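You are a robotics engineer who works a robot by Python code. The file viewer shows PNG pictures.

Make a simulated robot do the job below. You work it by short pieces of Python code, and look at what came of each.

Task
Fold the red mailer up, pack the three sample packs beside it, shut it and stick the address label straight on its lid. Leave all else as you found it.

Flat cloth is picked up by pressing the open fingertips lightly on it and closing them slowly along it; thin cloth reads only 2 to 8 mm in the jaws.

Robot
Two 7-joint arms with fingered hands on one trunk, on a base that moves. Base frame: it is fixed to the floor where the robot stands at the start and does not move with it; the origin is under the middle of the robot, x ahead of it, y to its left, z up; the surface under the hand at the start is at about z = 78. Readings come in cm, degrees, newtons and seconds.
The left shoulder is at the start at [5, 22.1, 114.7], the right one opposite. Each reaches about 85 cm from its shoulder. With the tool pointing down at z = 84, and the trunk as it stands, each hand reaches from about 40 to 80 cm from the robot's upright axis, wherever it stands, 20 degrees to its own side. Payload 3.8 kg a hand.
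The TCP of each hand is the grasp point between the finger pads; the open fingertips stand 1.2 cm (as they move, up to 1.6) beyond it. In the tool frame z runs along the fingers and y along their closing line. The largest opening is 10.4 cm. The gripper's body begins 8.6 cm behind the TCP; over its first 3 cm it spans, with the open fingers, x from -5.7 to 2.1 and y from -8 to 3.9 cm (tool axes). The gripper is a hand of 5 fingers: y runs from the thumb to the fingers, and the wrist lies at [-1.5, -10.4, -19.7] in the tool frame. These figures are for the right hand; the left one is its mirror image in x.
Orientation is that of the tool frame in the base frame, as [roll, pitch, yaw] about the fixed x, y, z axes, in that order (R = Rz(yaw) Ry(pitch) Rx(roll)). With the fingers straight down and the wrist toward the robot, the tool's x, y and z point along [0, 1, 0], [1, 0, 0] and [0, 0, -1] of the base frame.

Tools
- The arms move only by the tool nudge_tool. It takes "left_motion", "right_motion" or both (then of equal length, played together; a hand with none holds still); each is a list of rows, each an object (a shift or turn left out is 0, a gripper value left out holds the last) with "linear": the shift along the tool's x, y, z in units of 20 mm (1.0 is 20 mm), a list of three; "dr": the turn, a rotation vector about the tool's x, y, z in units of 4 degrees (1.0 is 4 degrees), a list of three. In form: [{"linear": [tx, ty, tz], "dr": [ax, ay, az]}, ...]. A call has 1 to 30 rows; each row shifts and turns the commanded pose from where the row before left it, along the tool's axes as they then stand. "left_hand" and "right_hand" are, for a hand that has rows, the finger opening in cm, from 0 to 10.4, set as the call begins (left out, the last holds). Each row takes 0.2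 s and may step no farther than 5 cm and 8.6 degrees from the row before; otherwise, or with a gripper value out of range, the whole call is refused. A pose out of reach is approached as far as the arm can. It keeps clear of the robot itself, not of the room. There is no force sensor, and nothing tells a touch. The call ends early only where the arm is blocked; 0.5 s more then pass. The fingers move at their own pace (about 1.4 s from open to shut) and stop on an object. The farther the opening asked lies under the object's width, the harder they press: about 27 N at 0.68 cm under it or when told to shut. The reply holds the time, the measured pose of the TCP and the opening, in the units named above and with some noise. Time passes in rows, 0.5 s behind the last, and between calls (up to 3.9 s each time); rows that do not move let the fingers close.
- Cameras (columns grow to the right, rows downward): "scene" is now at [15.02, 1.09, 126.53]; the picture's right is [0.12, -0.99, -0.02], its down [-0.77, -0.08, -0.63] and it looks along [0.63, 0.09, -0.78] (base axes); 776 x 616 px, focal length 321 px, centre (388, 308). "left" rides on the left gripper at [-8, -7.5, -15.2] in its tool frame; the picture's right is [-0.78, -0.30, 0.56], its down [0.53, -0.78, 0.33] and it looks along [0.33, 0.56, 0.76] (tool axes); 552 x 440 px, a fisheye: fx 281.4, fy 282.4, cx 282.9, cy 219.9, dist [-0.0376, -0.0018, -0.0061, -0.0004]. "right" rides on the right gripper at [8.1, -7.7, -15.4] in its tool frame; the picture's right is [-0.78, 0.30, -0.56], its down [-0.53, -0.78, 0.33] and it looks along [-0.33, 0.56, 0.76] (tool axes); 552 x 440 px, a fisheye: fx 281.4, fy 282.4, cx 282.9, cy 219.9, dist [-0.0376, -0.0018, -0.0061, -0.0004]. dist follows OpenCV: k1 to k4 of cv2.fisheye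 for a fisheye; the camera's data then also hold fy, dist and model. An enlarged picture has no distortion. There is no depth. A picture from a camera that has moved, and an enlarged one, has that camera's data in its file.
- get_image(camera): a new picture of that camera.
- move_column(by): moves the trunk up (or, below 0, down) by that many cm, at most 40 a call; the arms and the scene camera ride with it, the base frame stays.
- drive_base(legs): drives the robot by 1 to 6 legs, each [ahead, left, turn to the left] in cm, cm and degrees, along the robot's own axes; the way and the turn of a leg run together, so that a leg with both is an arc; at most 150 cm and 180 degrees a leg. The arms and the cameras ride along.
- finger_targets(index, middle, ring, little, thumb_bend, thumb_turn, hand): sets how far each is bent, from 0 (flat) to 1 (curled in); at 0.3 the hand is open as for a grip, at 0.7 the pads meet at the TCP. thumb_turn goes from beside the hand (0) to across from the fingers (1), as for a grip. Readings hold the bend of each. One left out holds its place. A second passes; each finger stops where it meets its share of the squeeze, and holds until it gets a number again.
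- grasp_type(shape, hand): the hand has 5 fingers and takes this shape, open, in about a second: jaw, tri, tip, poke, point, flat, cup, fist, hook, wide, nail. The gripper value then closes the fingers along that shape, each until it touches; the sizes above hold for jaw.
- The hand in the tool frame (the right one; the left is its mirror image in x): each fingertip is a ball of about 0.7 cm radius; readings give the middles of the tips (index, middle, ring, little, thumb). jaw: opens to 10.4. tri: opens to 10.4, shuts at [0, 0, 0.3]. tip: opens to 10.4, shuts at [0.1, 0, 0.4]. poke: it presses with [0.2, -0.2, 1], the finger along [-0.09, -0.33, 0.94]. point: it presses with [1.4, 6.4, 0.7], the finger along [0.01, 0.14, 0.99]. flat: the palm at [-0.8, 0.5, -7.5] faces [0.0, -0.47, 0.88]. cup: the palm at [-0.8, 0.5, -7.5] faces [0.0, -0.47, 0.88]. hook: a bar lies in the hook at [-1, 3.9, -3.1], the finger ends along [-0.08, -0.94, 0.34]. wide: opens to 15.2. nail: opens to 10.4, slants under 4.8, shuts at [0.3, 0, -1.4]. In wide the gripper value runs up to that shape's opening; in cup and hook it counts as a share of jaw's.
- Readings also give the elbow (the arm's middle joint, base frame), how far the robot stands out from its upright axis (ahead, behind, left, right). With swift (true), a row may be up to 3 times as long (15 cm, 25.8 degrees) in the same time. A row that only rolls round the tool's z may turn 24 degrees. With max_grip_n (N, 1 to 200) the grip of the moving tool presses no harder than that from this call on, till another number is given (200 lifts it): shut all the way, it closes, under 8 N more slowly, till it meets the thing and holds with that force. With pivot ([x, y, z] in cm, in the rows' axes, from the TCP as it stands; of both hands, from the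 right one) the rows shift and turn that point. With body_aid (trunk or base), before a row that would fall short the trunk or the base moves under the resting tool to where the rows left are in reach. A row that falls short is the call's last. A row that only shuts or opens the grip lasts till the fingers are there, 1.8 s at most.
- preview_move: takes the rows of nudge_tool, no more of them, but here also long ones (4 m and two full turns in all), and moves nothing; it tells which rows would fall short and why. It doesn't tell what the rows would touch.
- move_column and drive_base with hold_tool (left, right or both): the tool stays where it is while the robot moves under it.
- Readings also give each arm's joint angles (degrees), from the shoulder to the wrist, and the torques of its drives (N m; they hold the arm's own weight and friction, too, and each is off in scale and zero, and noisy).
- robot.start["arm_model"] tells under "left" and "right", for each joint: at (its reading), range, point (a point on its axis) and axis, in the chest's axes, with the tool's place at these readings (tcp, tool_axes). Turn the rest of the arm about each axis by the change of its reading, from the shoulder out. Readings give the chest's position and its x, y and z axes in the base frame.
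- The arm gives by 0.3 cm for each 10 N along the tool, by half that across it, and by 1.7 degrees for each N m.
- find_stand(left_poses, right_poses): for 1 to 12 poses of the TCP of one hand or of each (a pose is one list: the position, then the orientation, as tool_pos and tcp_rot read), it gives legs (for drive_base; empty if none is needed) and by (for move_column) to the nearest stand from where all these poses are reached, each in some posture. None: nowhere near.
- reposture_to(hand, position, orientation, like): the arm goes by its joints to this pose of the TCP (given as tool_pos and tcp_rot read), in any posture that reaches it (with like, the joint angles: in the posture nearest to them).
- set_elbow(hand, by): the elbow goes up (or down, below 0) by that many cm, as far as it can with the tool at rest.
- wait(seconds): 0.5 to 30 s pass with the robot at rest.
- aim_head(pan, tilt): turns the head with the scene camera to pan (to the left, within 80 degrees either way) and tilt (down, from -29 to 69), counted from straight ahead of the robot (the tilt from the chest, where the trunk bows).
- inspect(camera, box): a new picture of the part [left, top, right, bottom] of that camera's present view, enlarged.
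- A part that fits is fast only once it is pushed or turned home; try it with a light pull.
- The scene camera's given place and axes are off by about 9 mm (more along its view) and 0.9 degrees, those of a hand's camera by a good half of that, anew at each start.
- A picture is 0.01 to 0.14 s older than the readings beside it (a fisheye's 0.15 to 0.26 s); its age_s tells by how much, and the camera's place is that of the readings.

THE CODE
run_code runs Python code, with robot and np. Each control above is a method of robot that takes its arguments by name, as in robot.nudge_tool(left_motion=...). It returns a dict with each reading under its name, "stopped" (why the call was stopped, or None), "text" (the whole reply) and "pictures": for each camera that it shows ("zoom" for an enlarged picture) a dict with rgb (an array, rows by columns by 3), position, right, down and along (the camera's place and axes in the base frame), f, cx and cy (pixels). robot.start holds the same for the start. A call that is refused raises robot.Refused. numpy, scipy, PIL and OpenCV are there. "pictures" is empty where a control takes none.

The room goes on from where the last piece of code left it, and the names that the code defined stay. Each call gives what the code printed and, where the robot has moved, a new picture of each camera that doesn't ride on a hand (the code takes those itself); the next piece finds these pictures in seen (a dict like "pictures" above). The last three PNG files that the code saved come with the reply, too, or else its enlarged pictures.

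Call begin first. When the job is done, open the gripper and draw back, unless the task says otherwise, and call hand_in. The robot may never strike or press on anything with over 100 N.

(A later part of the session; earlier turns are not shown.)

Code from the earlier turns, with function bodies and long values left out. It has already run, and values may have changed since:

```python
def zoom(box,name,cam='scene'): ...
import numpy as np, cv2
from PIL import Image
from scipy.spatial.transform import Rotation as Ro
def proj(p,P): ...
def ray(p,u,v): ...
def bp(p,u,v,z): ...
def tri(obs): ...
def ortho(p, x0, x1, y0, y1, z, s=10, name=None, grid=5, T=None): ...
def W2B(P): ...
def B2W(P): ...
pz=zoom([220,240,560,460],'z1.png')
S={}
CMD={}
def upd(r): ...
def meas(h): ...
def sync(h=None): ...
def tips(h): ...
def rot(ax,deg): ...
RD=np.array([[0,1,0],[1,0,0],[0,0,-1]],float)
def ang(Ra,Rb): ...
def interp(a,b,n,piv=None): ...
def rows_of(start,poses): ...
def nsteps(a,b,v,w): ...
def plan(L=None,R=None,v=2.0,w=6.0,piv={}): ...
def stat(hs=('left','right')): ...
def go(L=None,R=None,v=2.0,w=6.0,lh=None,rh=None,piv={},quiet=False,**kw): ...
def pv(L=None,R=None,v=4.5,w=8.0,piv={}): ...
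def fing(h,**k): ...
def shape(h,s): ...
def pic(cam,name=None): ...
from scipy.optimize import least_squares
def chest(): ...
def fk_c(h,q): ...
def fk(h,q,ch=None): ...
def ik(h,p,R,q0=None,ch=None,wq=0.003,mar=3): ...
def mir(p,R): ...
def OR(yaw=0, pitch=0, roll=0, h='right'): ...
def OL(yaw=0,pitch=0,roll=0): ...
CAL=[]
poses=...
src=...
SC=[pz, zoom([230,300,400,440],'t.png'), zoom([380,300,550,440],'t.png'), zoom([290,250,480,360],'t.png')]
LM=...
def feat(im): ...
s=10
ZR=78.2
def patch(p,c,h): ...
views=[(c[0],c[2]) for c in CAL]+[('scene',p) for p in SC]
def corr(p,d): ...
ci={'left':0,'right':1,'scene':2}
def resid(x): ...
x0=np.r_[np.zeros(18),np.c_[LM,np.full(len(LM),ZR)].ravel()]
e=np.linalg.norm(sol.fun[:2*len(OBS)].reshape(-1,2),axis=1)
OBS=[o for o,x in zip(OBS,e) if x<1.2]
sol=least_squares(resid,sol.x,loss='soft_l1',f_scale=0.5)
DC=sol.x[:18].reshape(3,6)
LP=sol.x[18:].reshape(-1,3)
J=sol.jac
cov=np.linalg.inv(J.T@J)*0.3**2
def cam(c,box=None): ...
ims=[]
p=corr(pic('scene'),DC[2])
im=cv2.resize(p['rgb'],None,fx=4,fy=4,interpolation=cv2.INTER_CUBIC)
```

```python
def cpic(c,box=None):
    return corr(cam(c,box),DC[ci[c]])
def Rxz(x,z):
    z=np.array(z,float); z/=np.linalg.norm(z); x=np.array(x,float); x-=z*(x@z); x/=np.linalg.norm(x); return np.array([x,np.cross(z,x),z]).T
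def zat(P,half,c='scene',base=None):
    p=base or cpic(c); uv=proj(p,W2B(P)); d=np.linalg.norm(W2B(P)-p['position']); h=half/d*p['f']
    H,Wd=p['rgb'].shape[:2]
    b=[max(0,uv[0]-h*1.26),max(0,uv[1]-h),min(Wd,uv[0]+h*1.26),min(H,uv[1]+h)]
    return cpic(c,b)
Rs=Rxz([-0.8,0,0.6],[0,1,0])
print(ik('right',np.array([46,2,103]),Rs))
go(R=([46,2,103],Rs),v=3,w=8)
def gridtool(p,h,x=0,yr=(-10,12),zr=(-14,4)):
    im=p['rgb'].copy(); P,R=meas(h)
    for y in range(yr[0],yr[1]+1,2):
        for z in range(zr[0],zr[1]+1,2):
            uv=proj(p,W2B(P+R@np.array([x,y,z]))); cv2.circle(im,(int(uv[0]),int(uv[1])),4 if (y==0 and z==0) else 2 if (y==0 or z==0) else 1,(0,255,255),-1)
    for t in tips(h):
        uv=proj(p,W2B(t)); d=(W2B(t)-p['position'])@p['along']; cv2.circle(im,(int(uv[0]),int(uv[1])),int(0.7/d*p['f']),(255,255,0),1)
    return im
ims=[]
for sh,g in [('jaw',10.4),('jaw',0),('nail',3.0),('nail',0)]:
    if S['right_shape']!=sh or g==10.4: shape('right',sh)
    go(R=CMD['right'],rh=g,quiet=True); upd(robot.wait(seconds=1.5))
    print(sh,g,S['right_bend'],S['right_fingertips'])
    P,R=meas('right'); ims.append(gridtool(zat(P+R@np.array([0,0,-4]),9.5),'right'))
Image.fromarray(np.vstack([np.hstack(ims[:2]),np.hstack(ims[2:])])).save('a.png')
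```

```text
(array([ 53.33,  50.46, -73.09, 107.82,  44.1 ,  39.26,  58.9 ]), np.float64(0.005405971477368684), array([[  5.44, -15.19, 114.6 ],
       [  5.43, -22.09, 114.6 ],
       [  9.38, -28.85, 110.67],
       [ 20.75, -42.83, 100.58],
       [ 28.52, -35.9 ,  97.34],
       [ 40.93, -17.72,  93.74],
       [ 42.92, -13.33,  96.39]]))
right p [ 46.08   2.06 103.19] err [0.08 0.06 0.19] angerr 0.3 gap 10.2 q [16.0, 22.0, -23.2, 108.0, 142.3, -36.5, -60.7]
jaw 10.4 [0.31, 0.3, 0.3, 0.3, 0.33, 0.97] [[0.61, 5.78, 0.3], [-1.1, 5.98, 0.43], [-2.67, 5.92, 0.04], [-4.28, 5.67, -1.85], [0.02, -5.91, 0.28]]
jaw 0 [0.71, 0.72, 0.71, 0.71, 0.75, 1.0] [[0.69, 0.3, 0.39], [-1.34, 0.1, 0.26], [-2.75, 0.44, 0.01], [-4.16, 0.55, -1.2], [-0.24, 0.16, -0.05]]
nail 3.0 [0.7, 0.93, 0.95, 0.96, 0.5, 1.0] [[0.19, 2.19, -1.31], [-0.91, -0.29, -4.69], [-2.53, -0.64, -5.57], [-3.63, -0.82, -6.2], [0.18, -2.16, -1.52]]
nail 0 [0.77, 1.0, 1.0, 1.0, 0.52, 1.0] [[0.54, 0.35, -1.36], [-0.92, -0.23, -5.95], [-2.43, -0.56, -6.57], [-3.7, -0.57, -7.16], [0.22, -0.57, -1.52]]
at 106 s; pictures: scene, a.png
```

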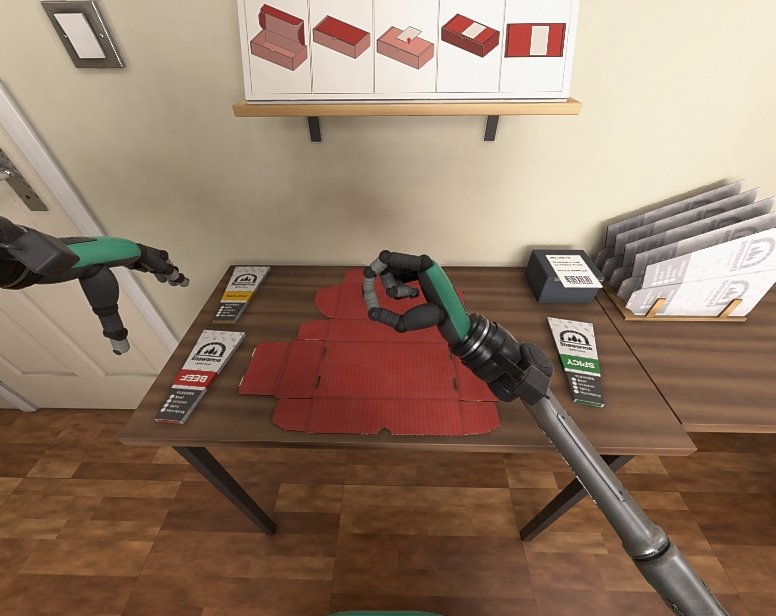

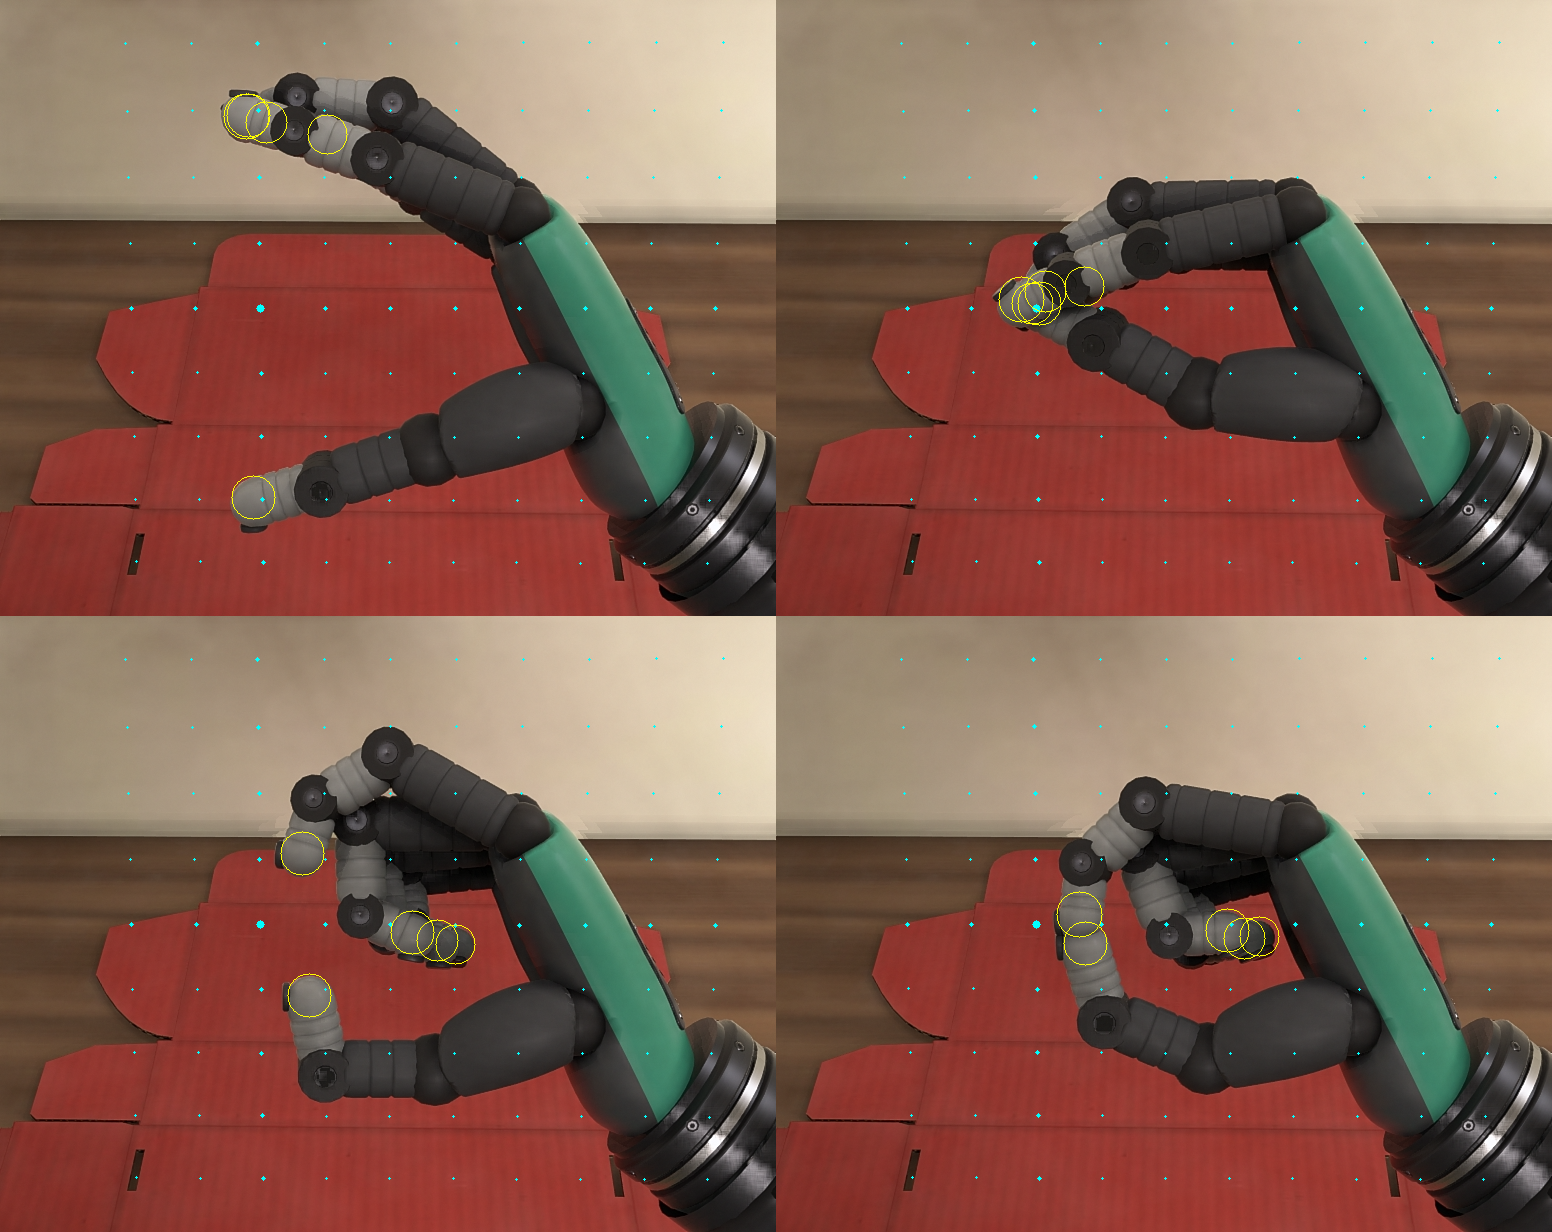

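```python
shape('right','jaw')
go(R=([48,-30,98],OR(10,5)),v=3,w=8,rh=10.4)
c=LP[:4].mean(0); d=(LP[0]+LP[1]-LP[2]-LP[3]); th=np.degrees(np.arctan2(-d[0],d[1])); print(c,th)
BX={'c':np.array([c[0],c[1],0]),'th':th}
def X2W(P): return np.asarray(P,float)@rot('z',BX['th']).T+BX['c']
def W2X(P): return (np.asarray(P,float)-BX['c'])@rot('z',BX['th'])
def X2B(P): return W2B(X2W(P))
ortho(corr(SC[2],DC[2]),-15,14,-30,2,78.13,s=32,name='a.png',grid=1,T=X2B)
ortho(corr(SC[3],DC[2]),5,34,-20,20,78.13,s=28,name='b.png',grid=1,T=X2B)
p=zat([46.5,-22,78],3.5); Image.fromarray(p['rgb']).save('c.png'); print(p['f'],B2W(p['position']))
```

```text
right p [ 48.08 -29.86  98.  ] err [0.08 0.14 0.  ] angerr 0.6 gap 9.69 q [47.4, 88.3, -34.7, 127.1, 69.8, -58.2, 34.2]
[53.37 -1.06 78.09] -0.9848741109907378
5135.1 [ 16.84  -1.86 127.34]
at 112 s; pictures: scene, a.png, b.png, c.png
```

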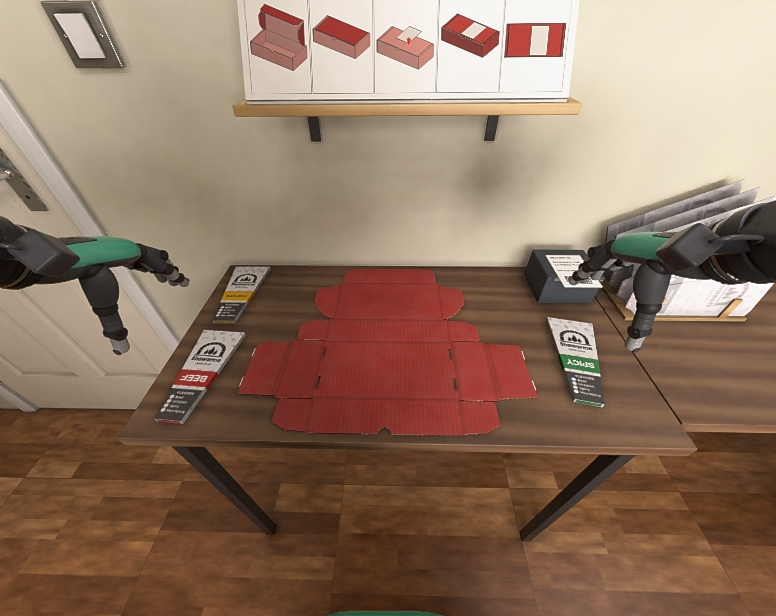

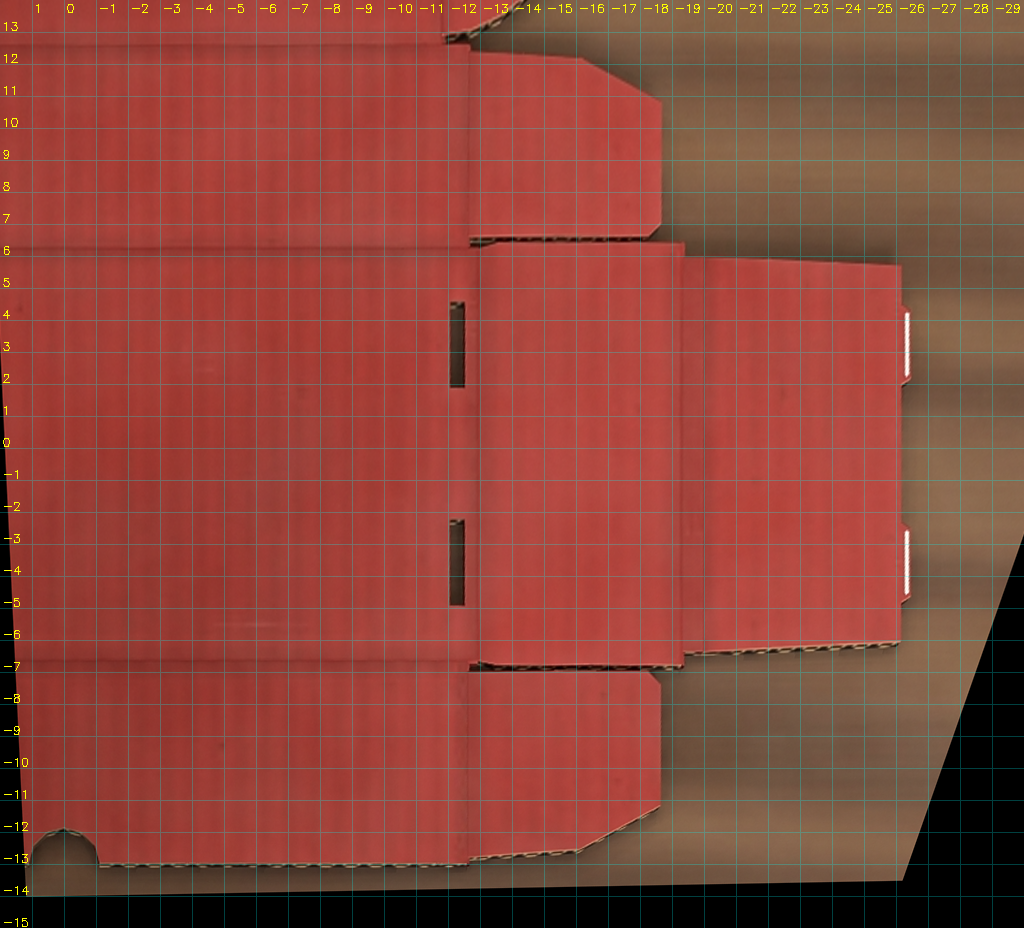

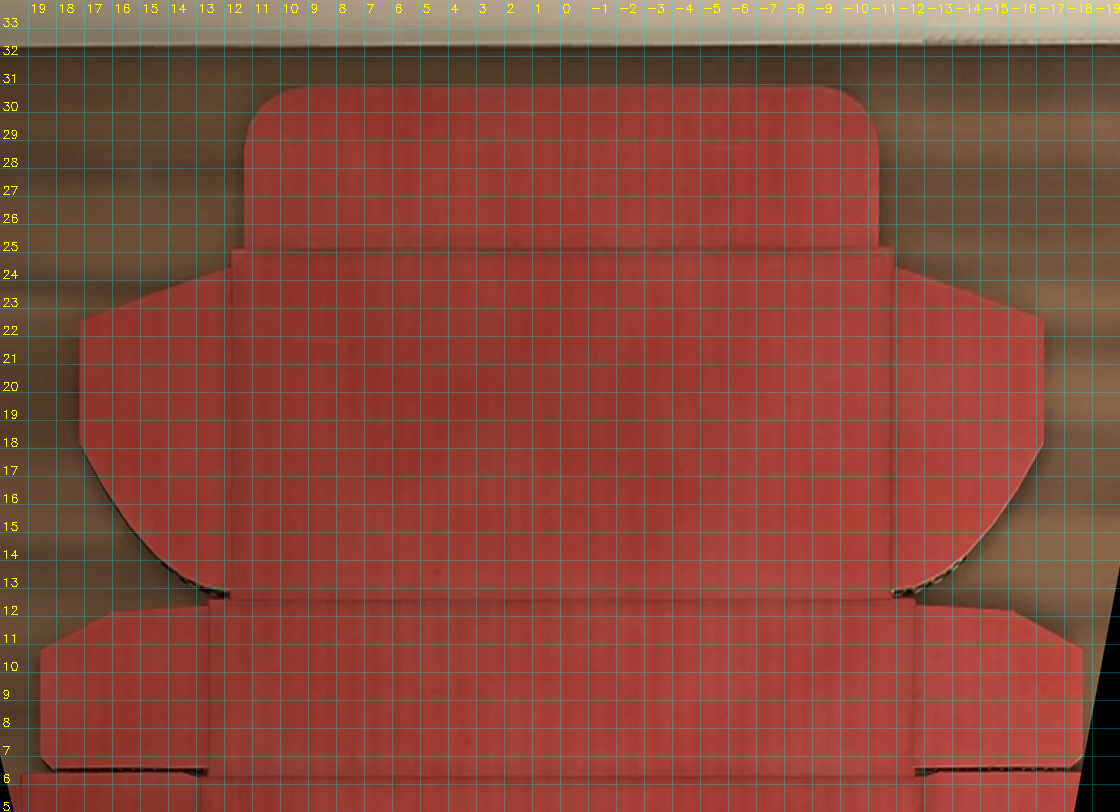

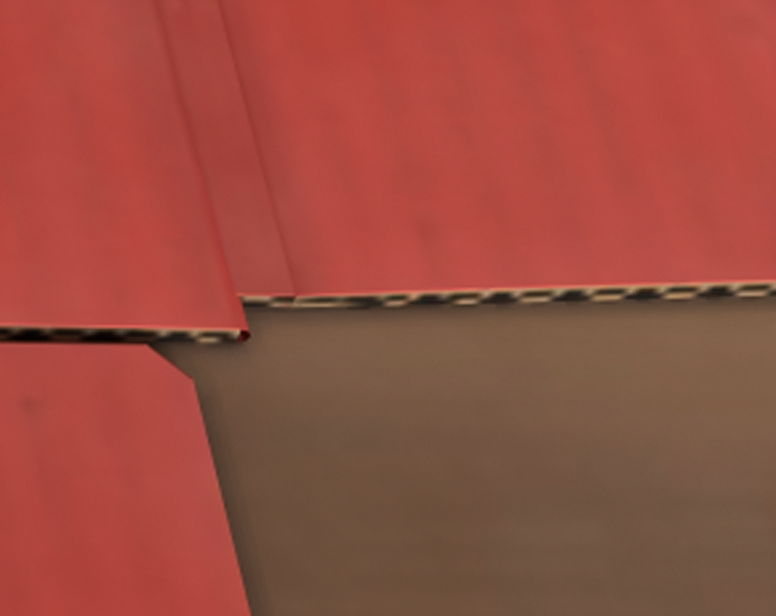

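```python
BX['c']=X2W([-0.18,0,0])
def jac(h):
    q=np.array(S[h+'_joint angles'],float); p,R,_=fk(h,q); J=np.zeros((6,7))
    for i in range(7):
        d=q.copy(); d[i]+=0.01; a,A,_=fk(h,d); k=np.radians(0.01)
        J[:3,i]=(a-p)/100/k; J[3:,i]=Ro.from_matrix(A@R.T).as_rotvec()/k
    return J
def force(h,t0):
    J=jac(h)[:3]; w=np.array([1,1,1,1,3,3,3.]); return -np.linalg.lstsq((J*w).T,(np.array(S[h+'_joint torques'])-t0)*w,rcond=None)[0]
def XP(p,R): return X2W(p), rot('z',BX['th'])@R
go(L=XP([1,3,84],OL(60,0)),v=3,w=8,lh=6)
go(L=XP([1,3,80.2],OL(60,0)),v=1,w=8)
t0=np.array(S['left_joint torques'])
for z in np.arange(80.0,79.0,-0.15):
    go(L=XP([1,3,z],OL(60,0)),quiet=True)
    print('%.2f'%z,'meas %.2f'%meas('left')[0][2],'tipz',tips('left')[:,2],'F',force('left',t0),S['left_finger_gap'])
    if force('left',t0)[2]>12: break
```

```text
left p [54.3   2.01 84.01] err [0.06 0.09 0.01] angerr 0.1 gap 6.1 q [52.2, 25.3, -46.3, 91.9, 58.9, -70.6, -17.0]
left p [54.37  2.01 80.17] err [ 0.12  0.09 -0.03] angerr 0.2 gap 6.1 q [49.6, 24.6, -47.5, 88.5, 57.8, -66.5, -19.9]
80.00 meas 79.95 tipz [79.51 79.56 79.96 81.2  79.7 ] F [ 0.36  0.21 -1.08] 6.1
79.85 meas 79.87 tipz [79.44 79.48 79.88 81.13 79.61] F [ 0.05  0.81 -0.21] 6.1
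79.70 meas 79.86 tipz [79.43 79.47 79.87 81.12 79.6 ] F [0.04 0.34 0.01] 6.1
79.55 meas 79.64 tipz [79.21 79.25 79.65 80.9  79.38] F [ 0.11 -0.05 -0.44] 6.1
79.40 meas 79.49 tipz [79.06 79.1  79.5  80.75 79.23] F [0.65 0.15 0.68] 6.1
79.25 meas 79.48 tipz [79.06 79.11 79.51 80.75 79.21] F [0.33 0.37 1.72] 6.1
79.10 meas 79.47 tipz [79.04 79.08 79.48 80.72 79.21] F [ 0.96 -2.    2.44] 6.1
at 122 s; pictures: scene
```

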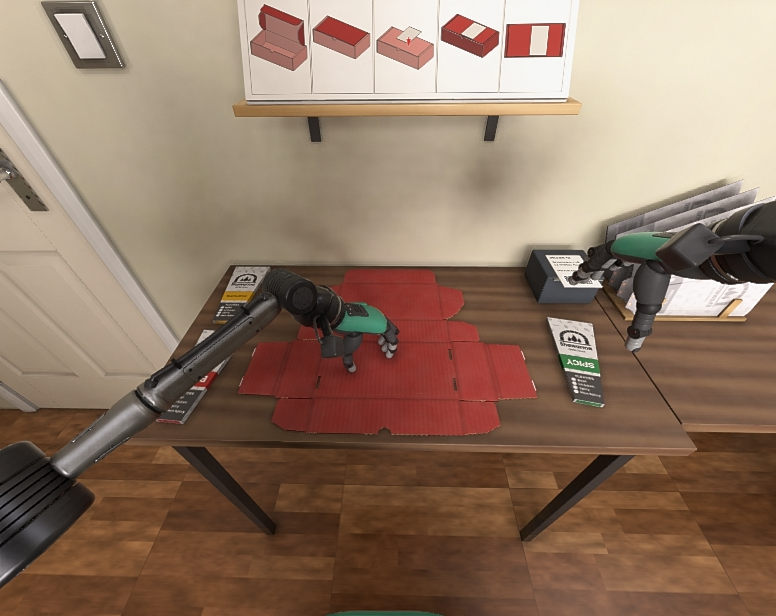

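```python
for z in [78.95,78.8]:
    go(L=XP([1,3,z],OL(60,0)),quiet=True)
    print('%.2f'%z,'meas %.2f'%meas('left')[0][2],'tipz',tips('left')[:,2],'F',force('left',t0),S['left_finger_gap'])
shape('right','nail')
go(R=XP([0,-27,90],OR(90,0)),v=3,w=8,rh=3.5); upd(robot.wait(seconds=1))
print(S['right_bend'],S['right_fingertips'])
fing('right',index=0.15); upd(robot.wait(seconds=1))
print(S['right_bend'],S['right_fingertips'])
p=zat(meas('right')[0]+[0,0,2],8); Image.fromarray(p['rgb']).save('a.png')
```

```text
78.95 meas 79.56 tipz [79.14 79.19 79.59 80.84 79.29] F [ 1.53 -0.12  5.06] 6.1
78.80 meas 79.51 tipz [79.21 79.15 79.55 80.8  79.25] F [ 2.72 -1.46  4.89] 5.83
right p [ 52.89 -28.17  90.04] err [ 0.16 -0.12  0.04] angerr 0.2 gap 3.47 q [61.8, 53.2, -43.3, 79.4, 101.3, -89.2, -70.6]
[0.67, 0.93, 0.95, 0.96, 0.48, 1.0] [[0.13, 2.49, -1.43], [-0.98, -0.39, -4.62], [-2.48, -0.71, -5.61], [-3.63, -0.79, -6.17], [0.17, -2.52, -1.44]]
[0.3, 0.93, 0.95, 0.96, 0.43, 1.0] [[0.86, 6.3, -0.2], [-0.98, -0.39, -4.62], [-2.48, -0.71, -5.61], [-3.63, -0.79, -6.17], [0.17, -2.52, -1.44]]
at 133 s; pictures: scene, a.png
```

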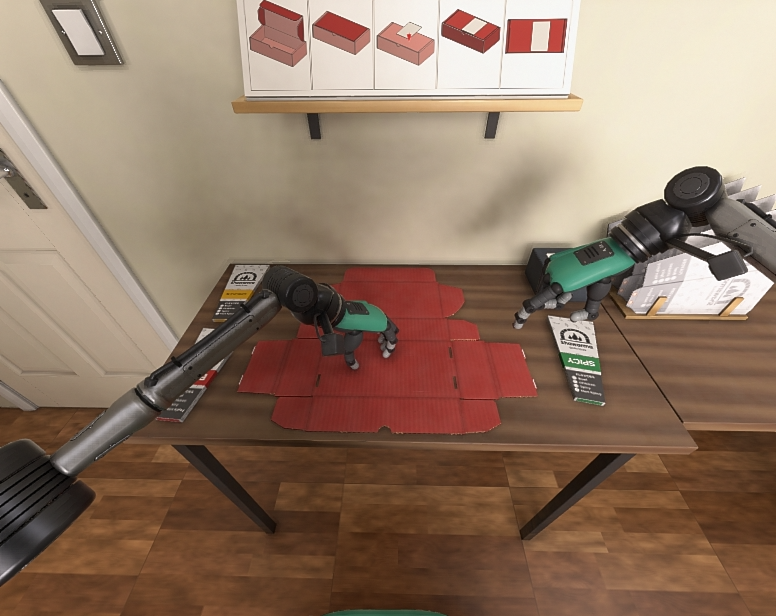

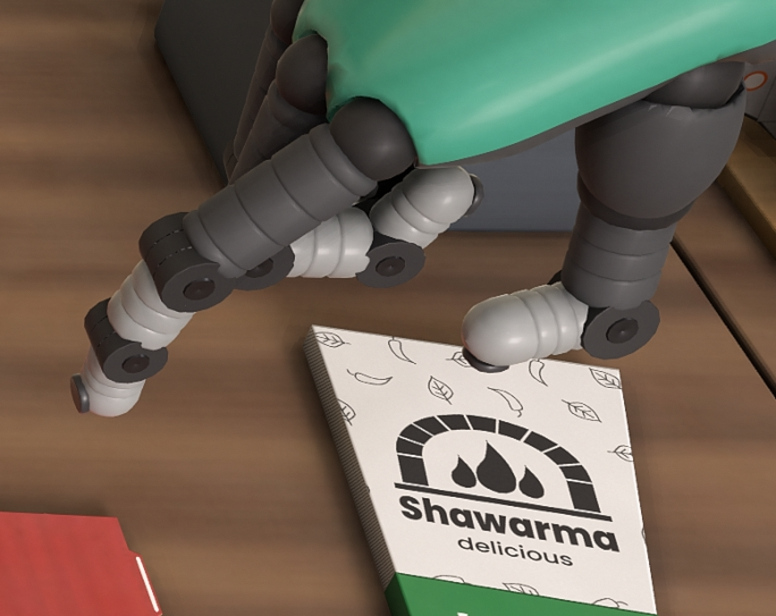

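```python
shape('right','nail'); go(R=CMD['right'],rh=4.3,quiet=True); upd(robot.wait(seconds=1))
print(S['right_bend'],S['right_fingertips'])
fing('right',index=0.97); upd(robot.wait(seconds=1.5))
print(S['right_bend'],S['right_fingertips'])
TH=np.array(S['right_fingertips'][4])
def AT(P,R,off):  # pose that puts the tool point off at P (box frame)
    p,Q=XP(P,R); return p-Q@np.asarray(off,float),Q
go(R=AT([0,-28.2,80.5],OR(90,0),TH),v=1.5)
t0=np.array(S['right_joint torques'])
for z in np.arange(79.5,78.3,-0.15):
    go(R=AT([0,-28.2,z],OR(90,0),TH),quiet=True)
    print('%.2f'%z,'tip',W2X(tips('right')[4]),'F',force('right',t0))
    if tips('right')[4][2]-z>0.4: break
p=zat(tips('right')[4],4); Image.fromarray(p['rgb']).save('a.png')
p=zat(tips('right')[4],4,'right'); Image.fromarray(p['rgb']).save('b.png')
```

```text
[0.63, 0.93, 0.95, 0.96, 0.41, 1.0] [[0.05, 2.87, -1.45], [-0.98, -0.39, -4.62], [-2.52, -0.71, -5.54], [-3.63, -0.79, -6.17], [0.14, -2.89, -1.5]]
[0.97, 0.93, 0.95, 0.96, 0.41, 1.0] [[0.5, -1.01, -5.33], [-0.98, -0.39, -4.62], [-2.52, -0.71, -5.54], [-3.63, -0.79, -6.17], [0.14, -2.89, -1.5]]
right p [ 52.77 -26.37  79.11] err [-0.13  0.    0.11] angerr 0.2 gap 2.79 q [53.4, 48.2, -46.8, 73.5, 97.4, -79.1, -78.5]
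79.50 tip [ -0.05 -28.22  79.52] F [ 0.06 -0.72  0.51]
79.35 tip [  0.03 -28.2   79.4 ] F [-0.2  -0.03 -0.27]
79.20 tip [ -0.09 -28.14  79.37] F [ 0.02 -0.09  0.01]
79.05 tip [ -0.01 -28.01  79.14] F [ 0.3  -0.58 -0.13]
78.90 tip [ -0.07 -28.06  79.02] F [-0.04 -0.19 -0.8 ]
78.75 tip [  0.07 -28.2   78.82] F [-0.01 -0.63  0.94]
78.60 tip [ -0.04 -28.23  78.7 ] F [ 0.19 -0.63  4.43]
78.45 tip [ -0.01 -28.26  78.69] F [-0.8  -1.68  5.29]
78.30 tip [ -0.08 -28.08  78.96] F [-0.32 -0.48  8.79]
at 147 s; pictures: scene, a.png, b.png
```

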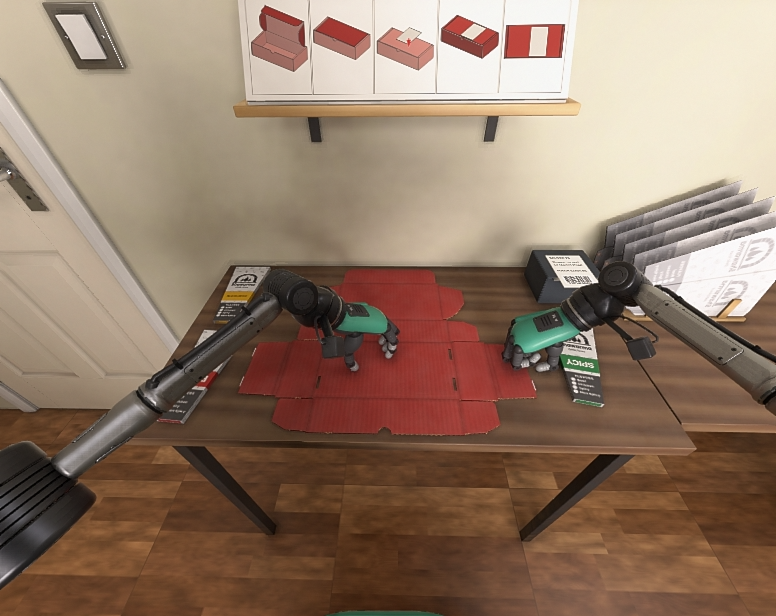

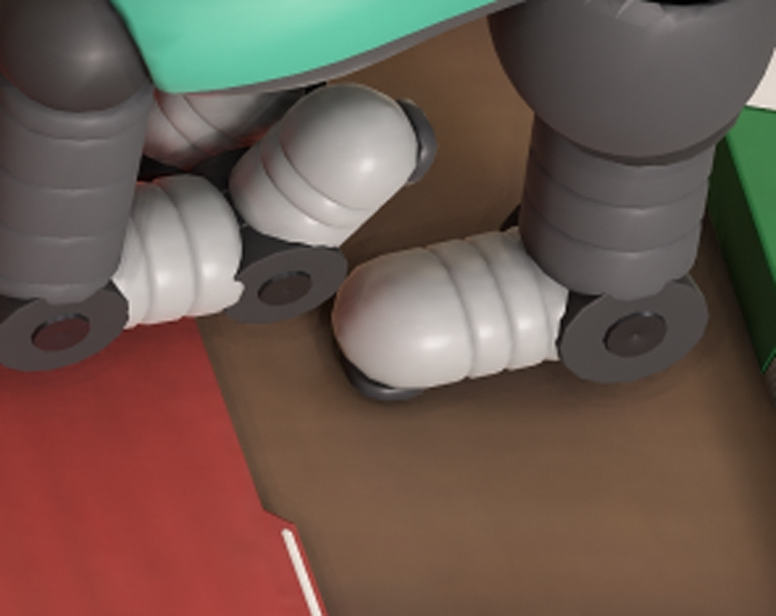

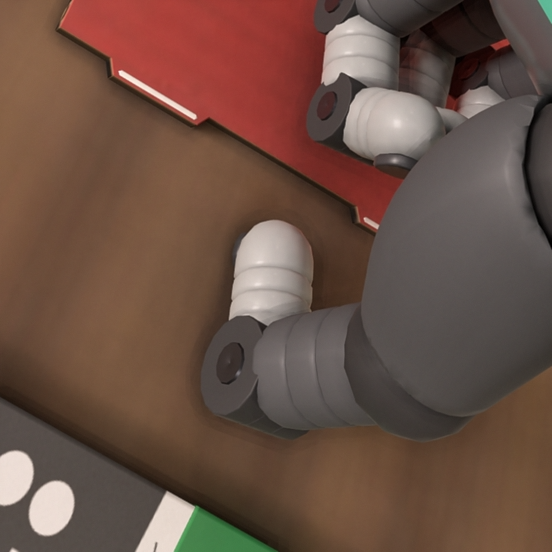

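```python
def tile(ims,name,n=3,sc=1.0):
    ims=[i['rgb'] if isinstance(i,dict) else i for i in ims]
    H=min(i.shape[0] for i in ims)
    ims=[cv2.resize(i,(int(i.shape[1]*H/i.shape[0]*sc),int(H*sc)),interpolation=cv2.INTER_AREA) for i in ims]
    rows=[np.hstack(ims[i:i+n]) for i in range(0,len(ims),n)]
    Wd=max(r.shape[1] for r in rows)
    Image.fromarray(np.vstack([np.pad(r,((0,0),(0,Wd-r.shape[1]),(0,0))) for r in rows])).save(name)
go(R=AT([0,-28.2,78.6],OR(90,0),TH),quiet=True)
ims=[]
for y in [-27.2,-26.8,-26.5,-26.2,-25.9,-25.6]:
    go(R=AT([0,y,78.6],OR(90,0),TH),v=0.3,quiet=True)
    print(y,'tip',W2X(tips('right')[4]),'F',force('right',t0))
    ims.append(zat(X2W([0,-26,78.5]),3))
    if abs(force('right',t0)[1])>9: break
tile(ims,'a.png',3,0.7)
```

```text
-27.2 tip [  0.11 -27.31  78.87] F [ 0.5  -1.03  2.18]
-26.8 tip [  0.09 -26.77  78.78] F [-0.31 -1.93  2.32]
-26.5 tip [  0.12 -26.58  78.79] F [ 0.16 -2.38  4.2 ]
-26.2 tip [ -0.06 -26.42  78.79] F [-0.57 -5.03  4.89]
-25.9 tip [ -0.04 -26.43  78.92] F [ 0.22 -7.91  5.69]
-25.6 tip [  0.03 -26.14  78.91] F [ 0.11 -8.32  7.26]
at 151 s; pictures: scene, a.png
```

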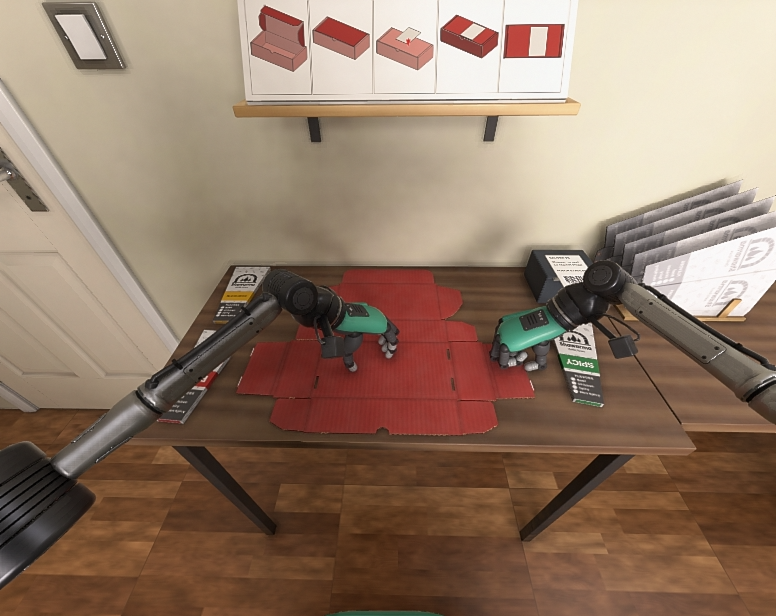

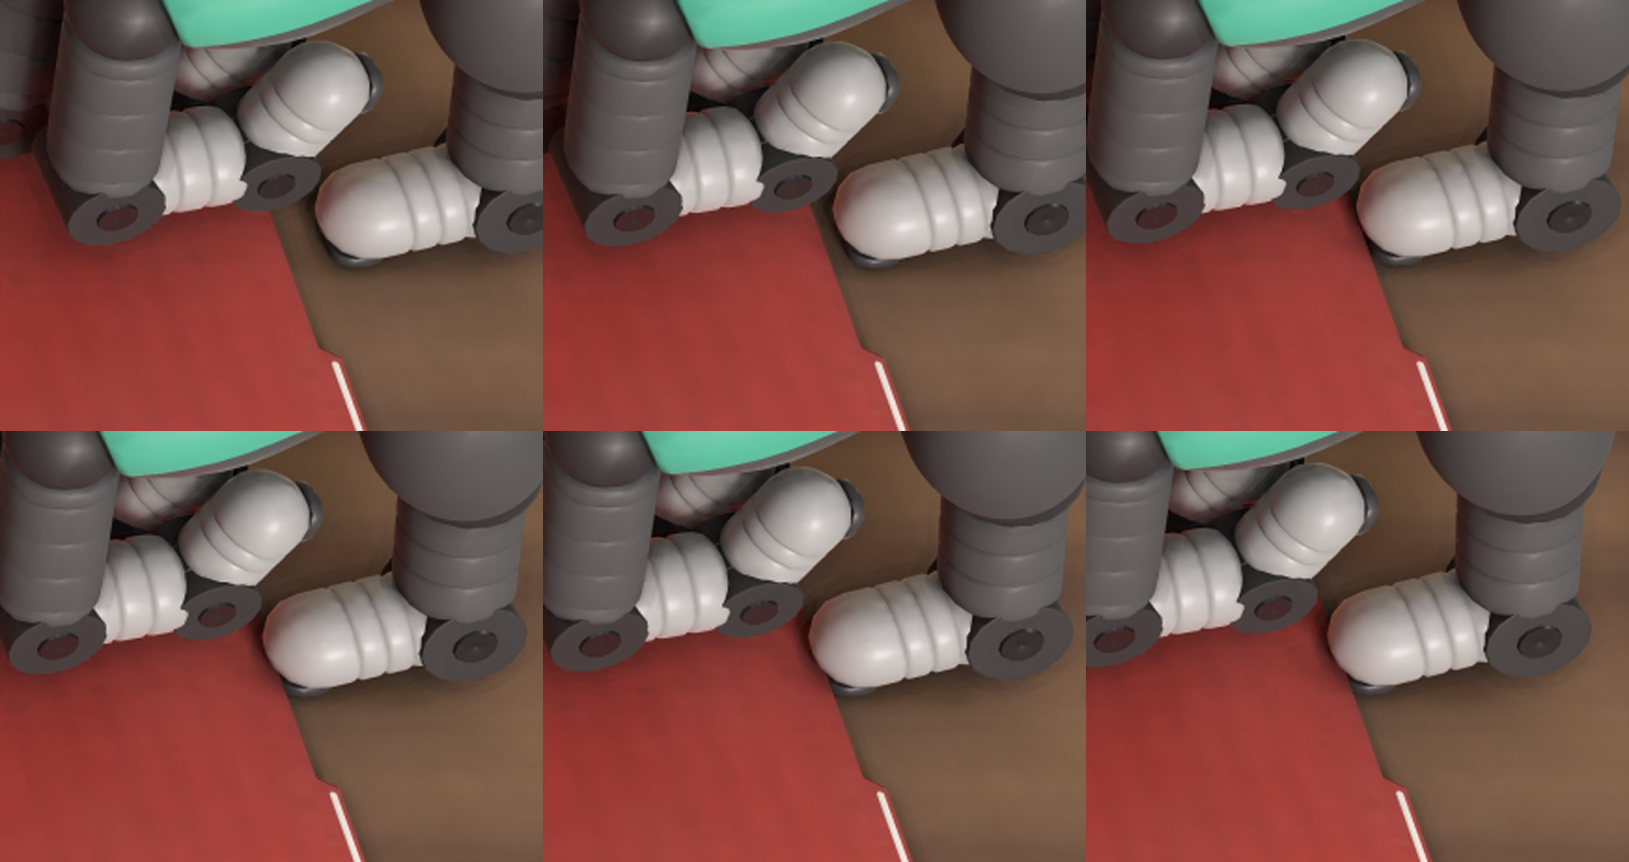

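```python
ims=[]
for dz in [0.3,0.6,1.0,1.5]:
    dy=6.25-np.sqrt(6.25**2-dz**2)
    go(R=AT([0,-25.7+dy,78.7+dz],OR(90,0),TH),v=0.2,quiet=True)
    print(dz,'tip',W2X(tips('right')[4]),'F',force('right',t0))
    ims.append(zat(X2W([-2,-23,78.5]),6))
tile(ims,'a.png',2,0.8)
```

```text
0.3 tip [ -0.03 -26.1   78.68] F [ 0.37 -4.91 -0.39]
0.6 tip [ -0.04 -26.14  79.03] F [ 0.59 -4.81 -0.87]
1.0 tip [ -0.08 -26.15  79.57] F [-0.43 -5.39 -0.52]
1.5 tip [ -0.02 -26.03  79.95] F [ 0.72 -6.76  0.61]
at 154 s; pictures: scene, a.png
```

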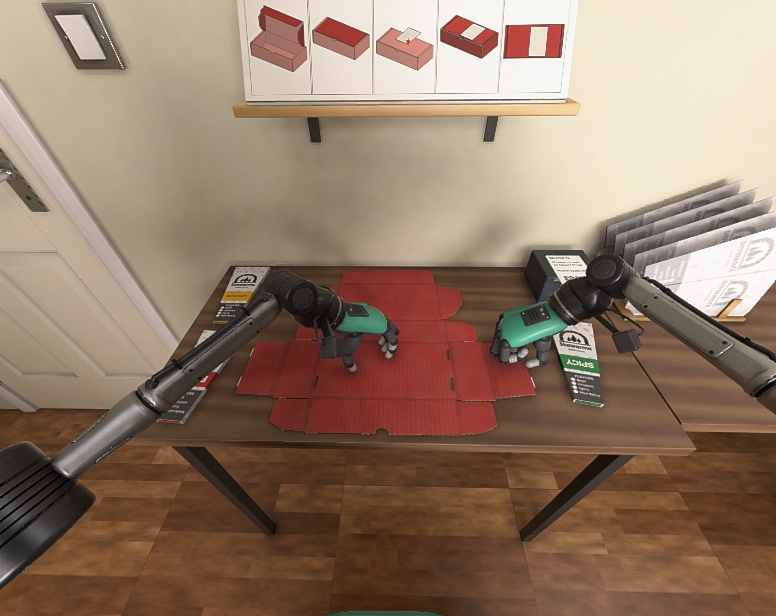

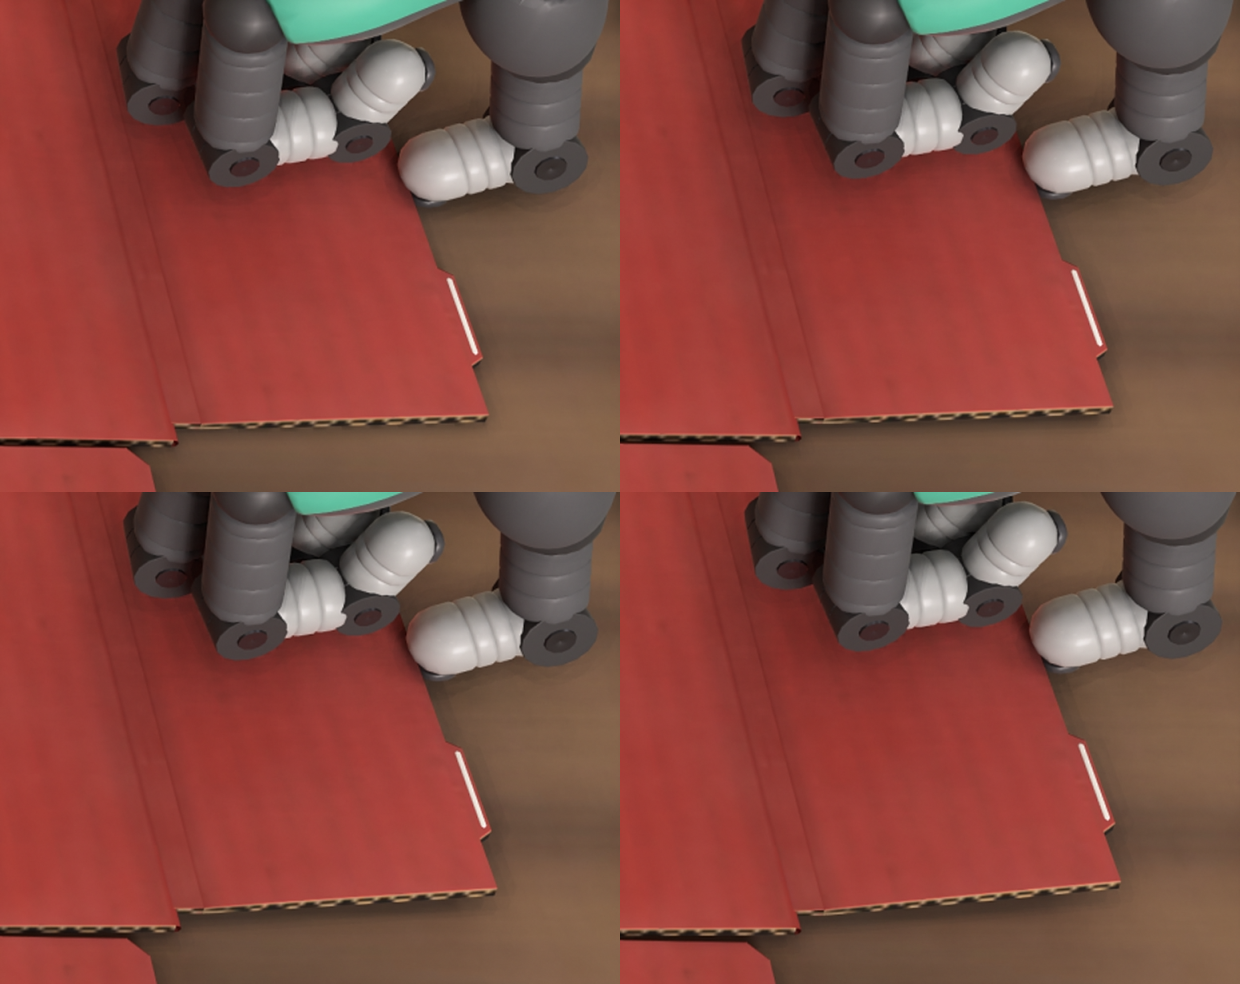

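```python
ims=[]
for a in [20,30,40,50]:
    ar=np.radians(a)
    go(R=AT([0,-19.45-6.25*np.cos(ar),78.7+6.25*np.sin(ar)],OR(90,-(a-14)*0.7),TH),v=0.4,w=2,quiet=True)
    print(a,'tip',W2X(tips('right')[4]),'F',force('right',t0))
    ims.append(zat(X2W([-2,-21,80]),8))
tile(ims,'a.png',2,0.8)
```

```text
20 tip [ -0.16 -25.89  80.71] F [ 0.03 -6.33  1.13]
30 tip [  0.11 -24.7   81.81] F [-0.91 -0.39 -0.4 ]
40 tip [  0.02 -24.15  82.65] F [-0.79 -1.36  0.05]
50 tip [  0.02 -23.33  83.49] F [-1.64 -0.99 -1.55]
at 159 s; pictures: scene, a.png
```

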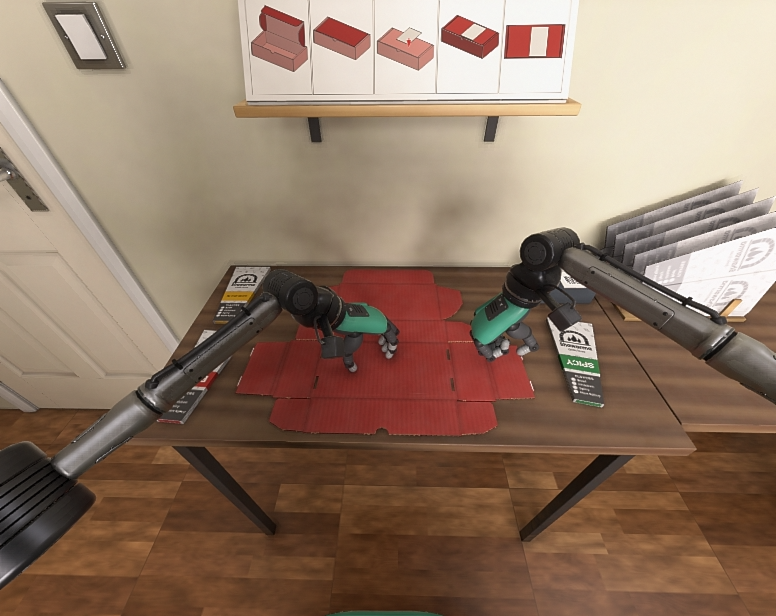

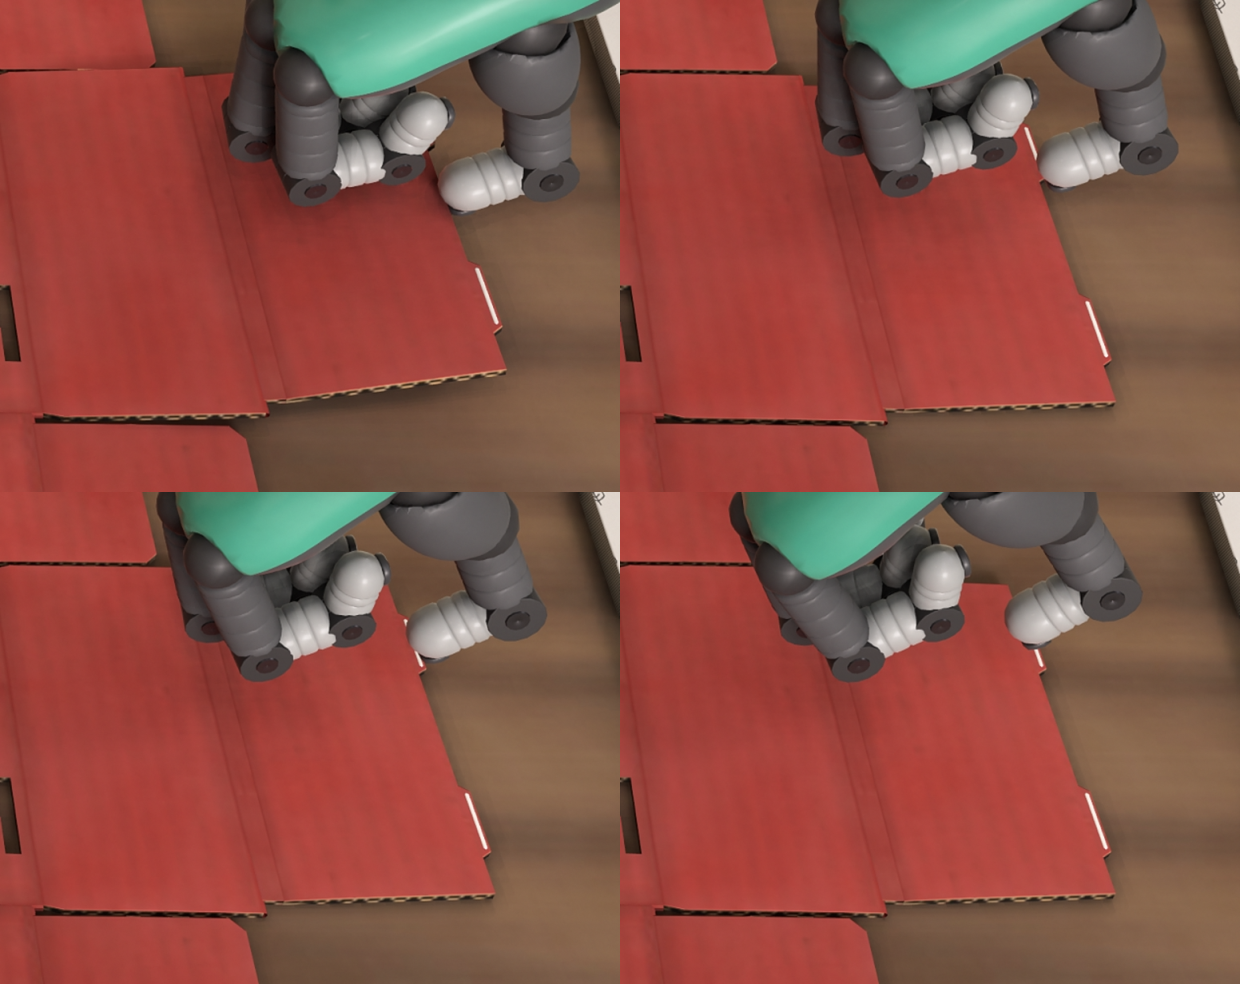

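```python
go(R=([50,-30,95],OR(40,5)),L=XP([1,3,82],OL(60,0)),v=2)
upd(robot.drive_base(legs=[[-6,0,0]])); print(S['robot x, y, heading']); upd(robot.wait(seconds=0.5)); sync()
upd(robot.aim_head(pan=0,tilt=42))
p=cpic('scene')
ortho(p,30,90,-52,48,77.9,s=12,name='a.png',T=W2B)
# blank outline model, for overlays and fits
def panels(A={}):
    g=lambda k:np.radians(A.get(k,0)); out={}; Z=78.0
    def fr(o,u,n,a,L):   # hinge at o, panel runs along u, turned up by a
        return o,u*np.cos(a)+n*np.sin(a),n*np.cos(a)-u*np.sin(a)
    ex,ey,ez=np.eye(3); o0=np.array([0,0,Z])
    out['base']=[o0+[x,y,0] for x,y in[(-6.45,-13),(-6.45,13),(6.45,13),(6.45,-13)]]
    for nm,sx in(('F',-1),('B',1)):
        o,u,n=fr(o0+sx*6.45*ex,sx*ex,ez,g(nm),0)
        out[nm]=[o+u*a+ey*b for a,b in[(0,-12.65),(6.38,-12.65),(6.38,12.65),(0,12.65)]]
        for sn,sy in(('L',1),('R',-1)):
            o2,u2,n2=fr(o+sy*12.65*ey,sy*ey,n,g('e'+nm+sn),0)
            out['e'+nm+sn]=[o2+u2*a+u*b for a,b in[(0,0.35),(5.6,0.35),(6,0.75),(6,4.55),(3.5,5.95),(0,6.15)]]
        if nm=='B':
            ol,ul,nl=fr(o+u*6.35,u,n,g('lid'),0)
            out['lid']=[ol+ul*a+ey*b for a,b in[(0,-11.8),(12.55,-11.8),(12.55,11.8),(0,11.8)]]
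            ot,ut,nt=fr(ol+ul*12.55,ul,nl,g('tuck'),0)
            out['tuck']=[ot+ut*a+ey*b for a,b in[(0,-11.3),(3.8,-11.3),(5.2,-10.7),(5.8,-9.2),(5.8,9.2),(5.2,10.7),(3.8,11.3),(0,11.3)]]
            for sn,sy in(('L',1),('R',-1)):
                o2,u2,n2=fr(ol+sy*11.8*ey,sy*ey,nl,g('w'+sn),0)
                out['w'+sn]=[o2+u2*a+ul*b for a,b in[(0,0.3),(1.2,0.55),(2.5,1.35),(4,3.1),(5.4,5.6),(5.4,10.0),(0,11.9)]]
    for sn,sy in(('L',1),('R',-1)):
        o,u,n=fr(o0+sy*13*ey,sy*ey,ez,g('s'+sn),0)
        out['s'+sn]=[o+u*a+ex*b for a,b in[(0,-6.6),(6.3,-6.6),(6.3,6.6),(0,6.6)]]
        o,u,n=fr(o+u*6.3,u,n,g('i'+sn)/2,0); o,u,n=fr(o+u*0.6,u,n,g('i'+sn)/2,0)
        out['i'+sn]=[o+u*a+ex*b for a,b in[(0,-6.2),(6.25,-5.9),(6.25,5.9),(0,6.2)]]
    return {k:np.array(v) for k,v in out.items()}
def over(p,A={},keys=None,col=(255,255,0)):
    im=p['rgb'].copy()
    for k,P in panels(A).items():
        if keys and k not in keys: continue
        Q=np.vstack([np.linspace(P[i],P[(i+1)%len(P)],8) for i in range(len(P))])
        uv=proj(p,X2B(Q)); cv2.polylines(im,[np.round(np.clip(uv,-3000,3000)*16).astype(np.int32)],True,col,1,cv2.LINE_AA,4)
    return im
p=zat(X2W([3,0,78]),22); Image.fromarray(over(p)).save('b.png')
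```

```text
left p [54.35  1.93 82.14] err [0.11 0.01 0.14] angerr 0.1 gap 5.98 q [50.9, 24.9, -46.7, 90.2, 58.2, -68.7, -18.5]
right p [ 50.09 -30.1   95.03] err [ 0.09 -0.1   0.03] angerr 0.1 gap 2.81 q [47.6, 81.8, -37.5, 111.3, 96.4, -53.5, -17.2]
[-0.95, 41.87, -17.6]
at 165 s; pictures: scene, a.png, b.png
```

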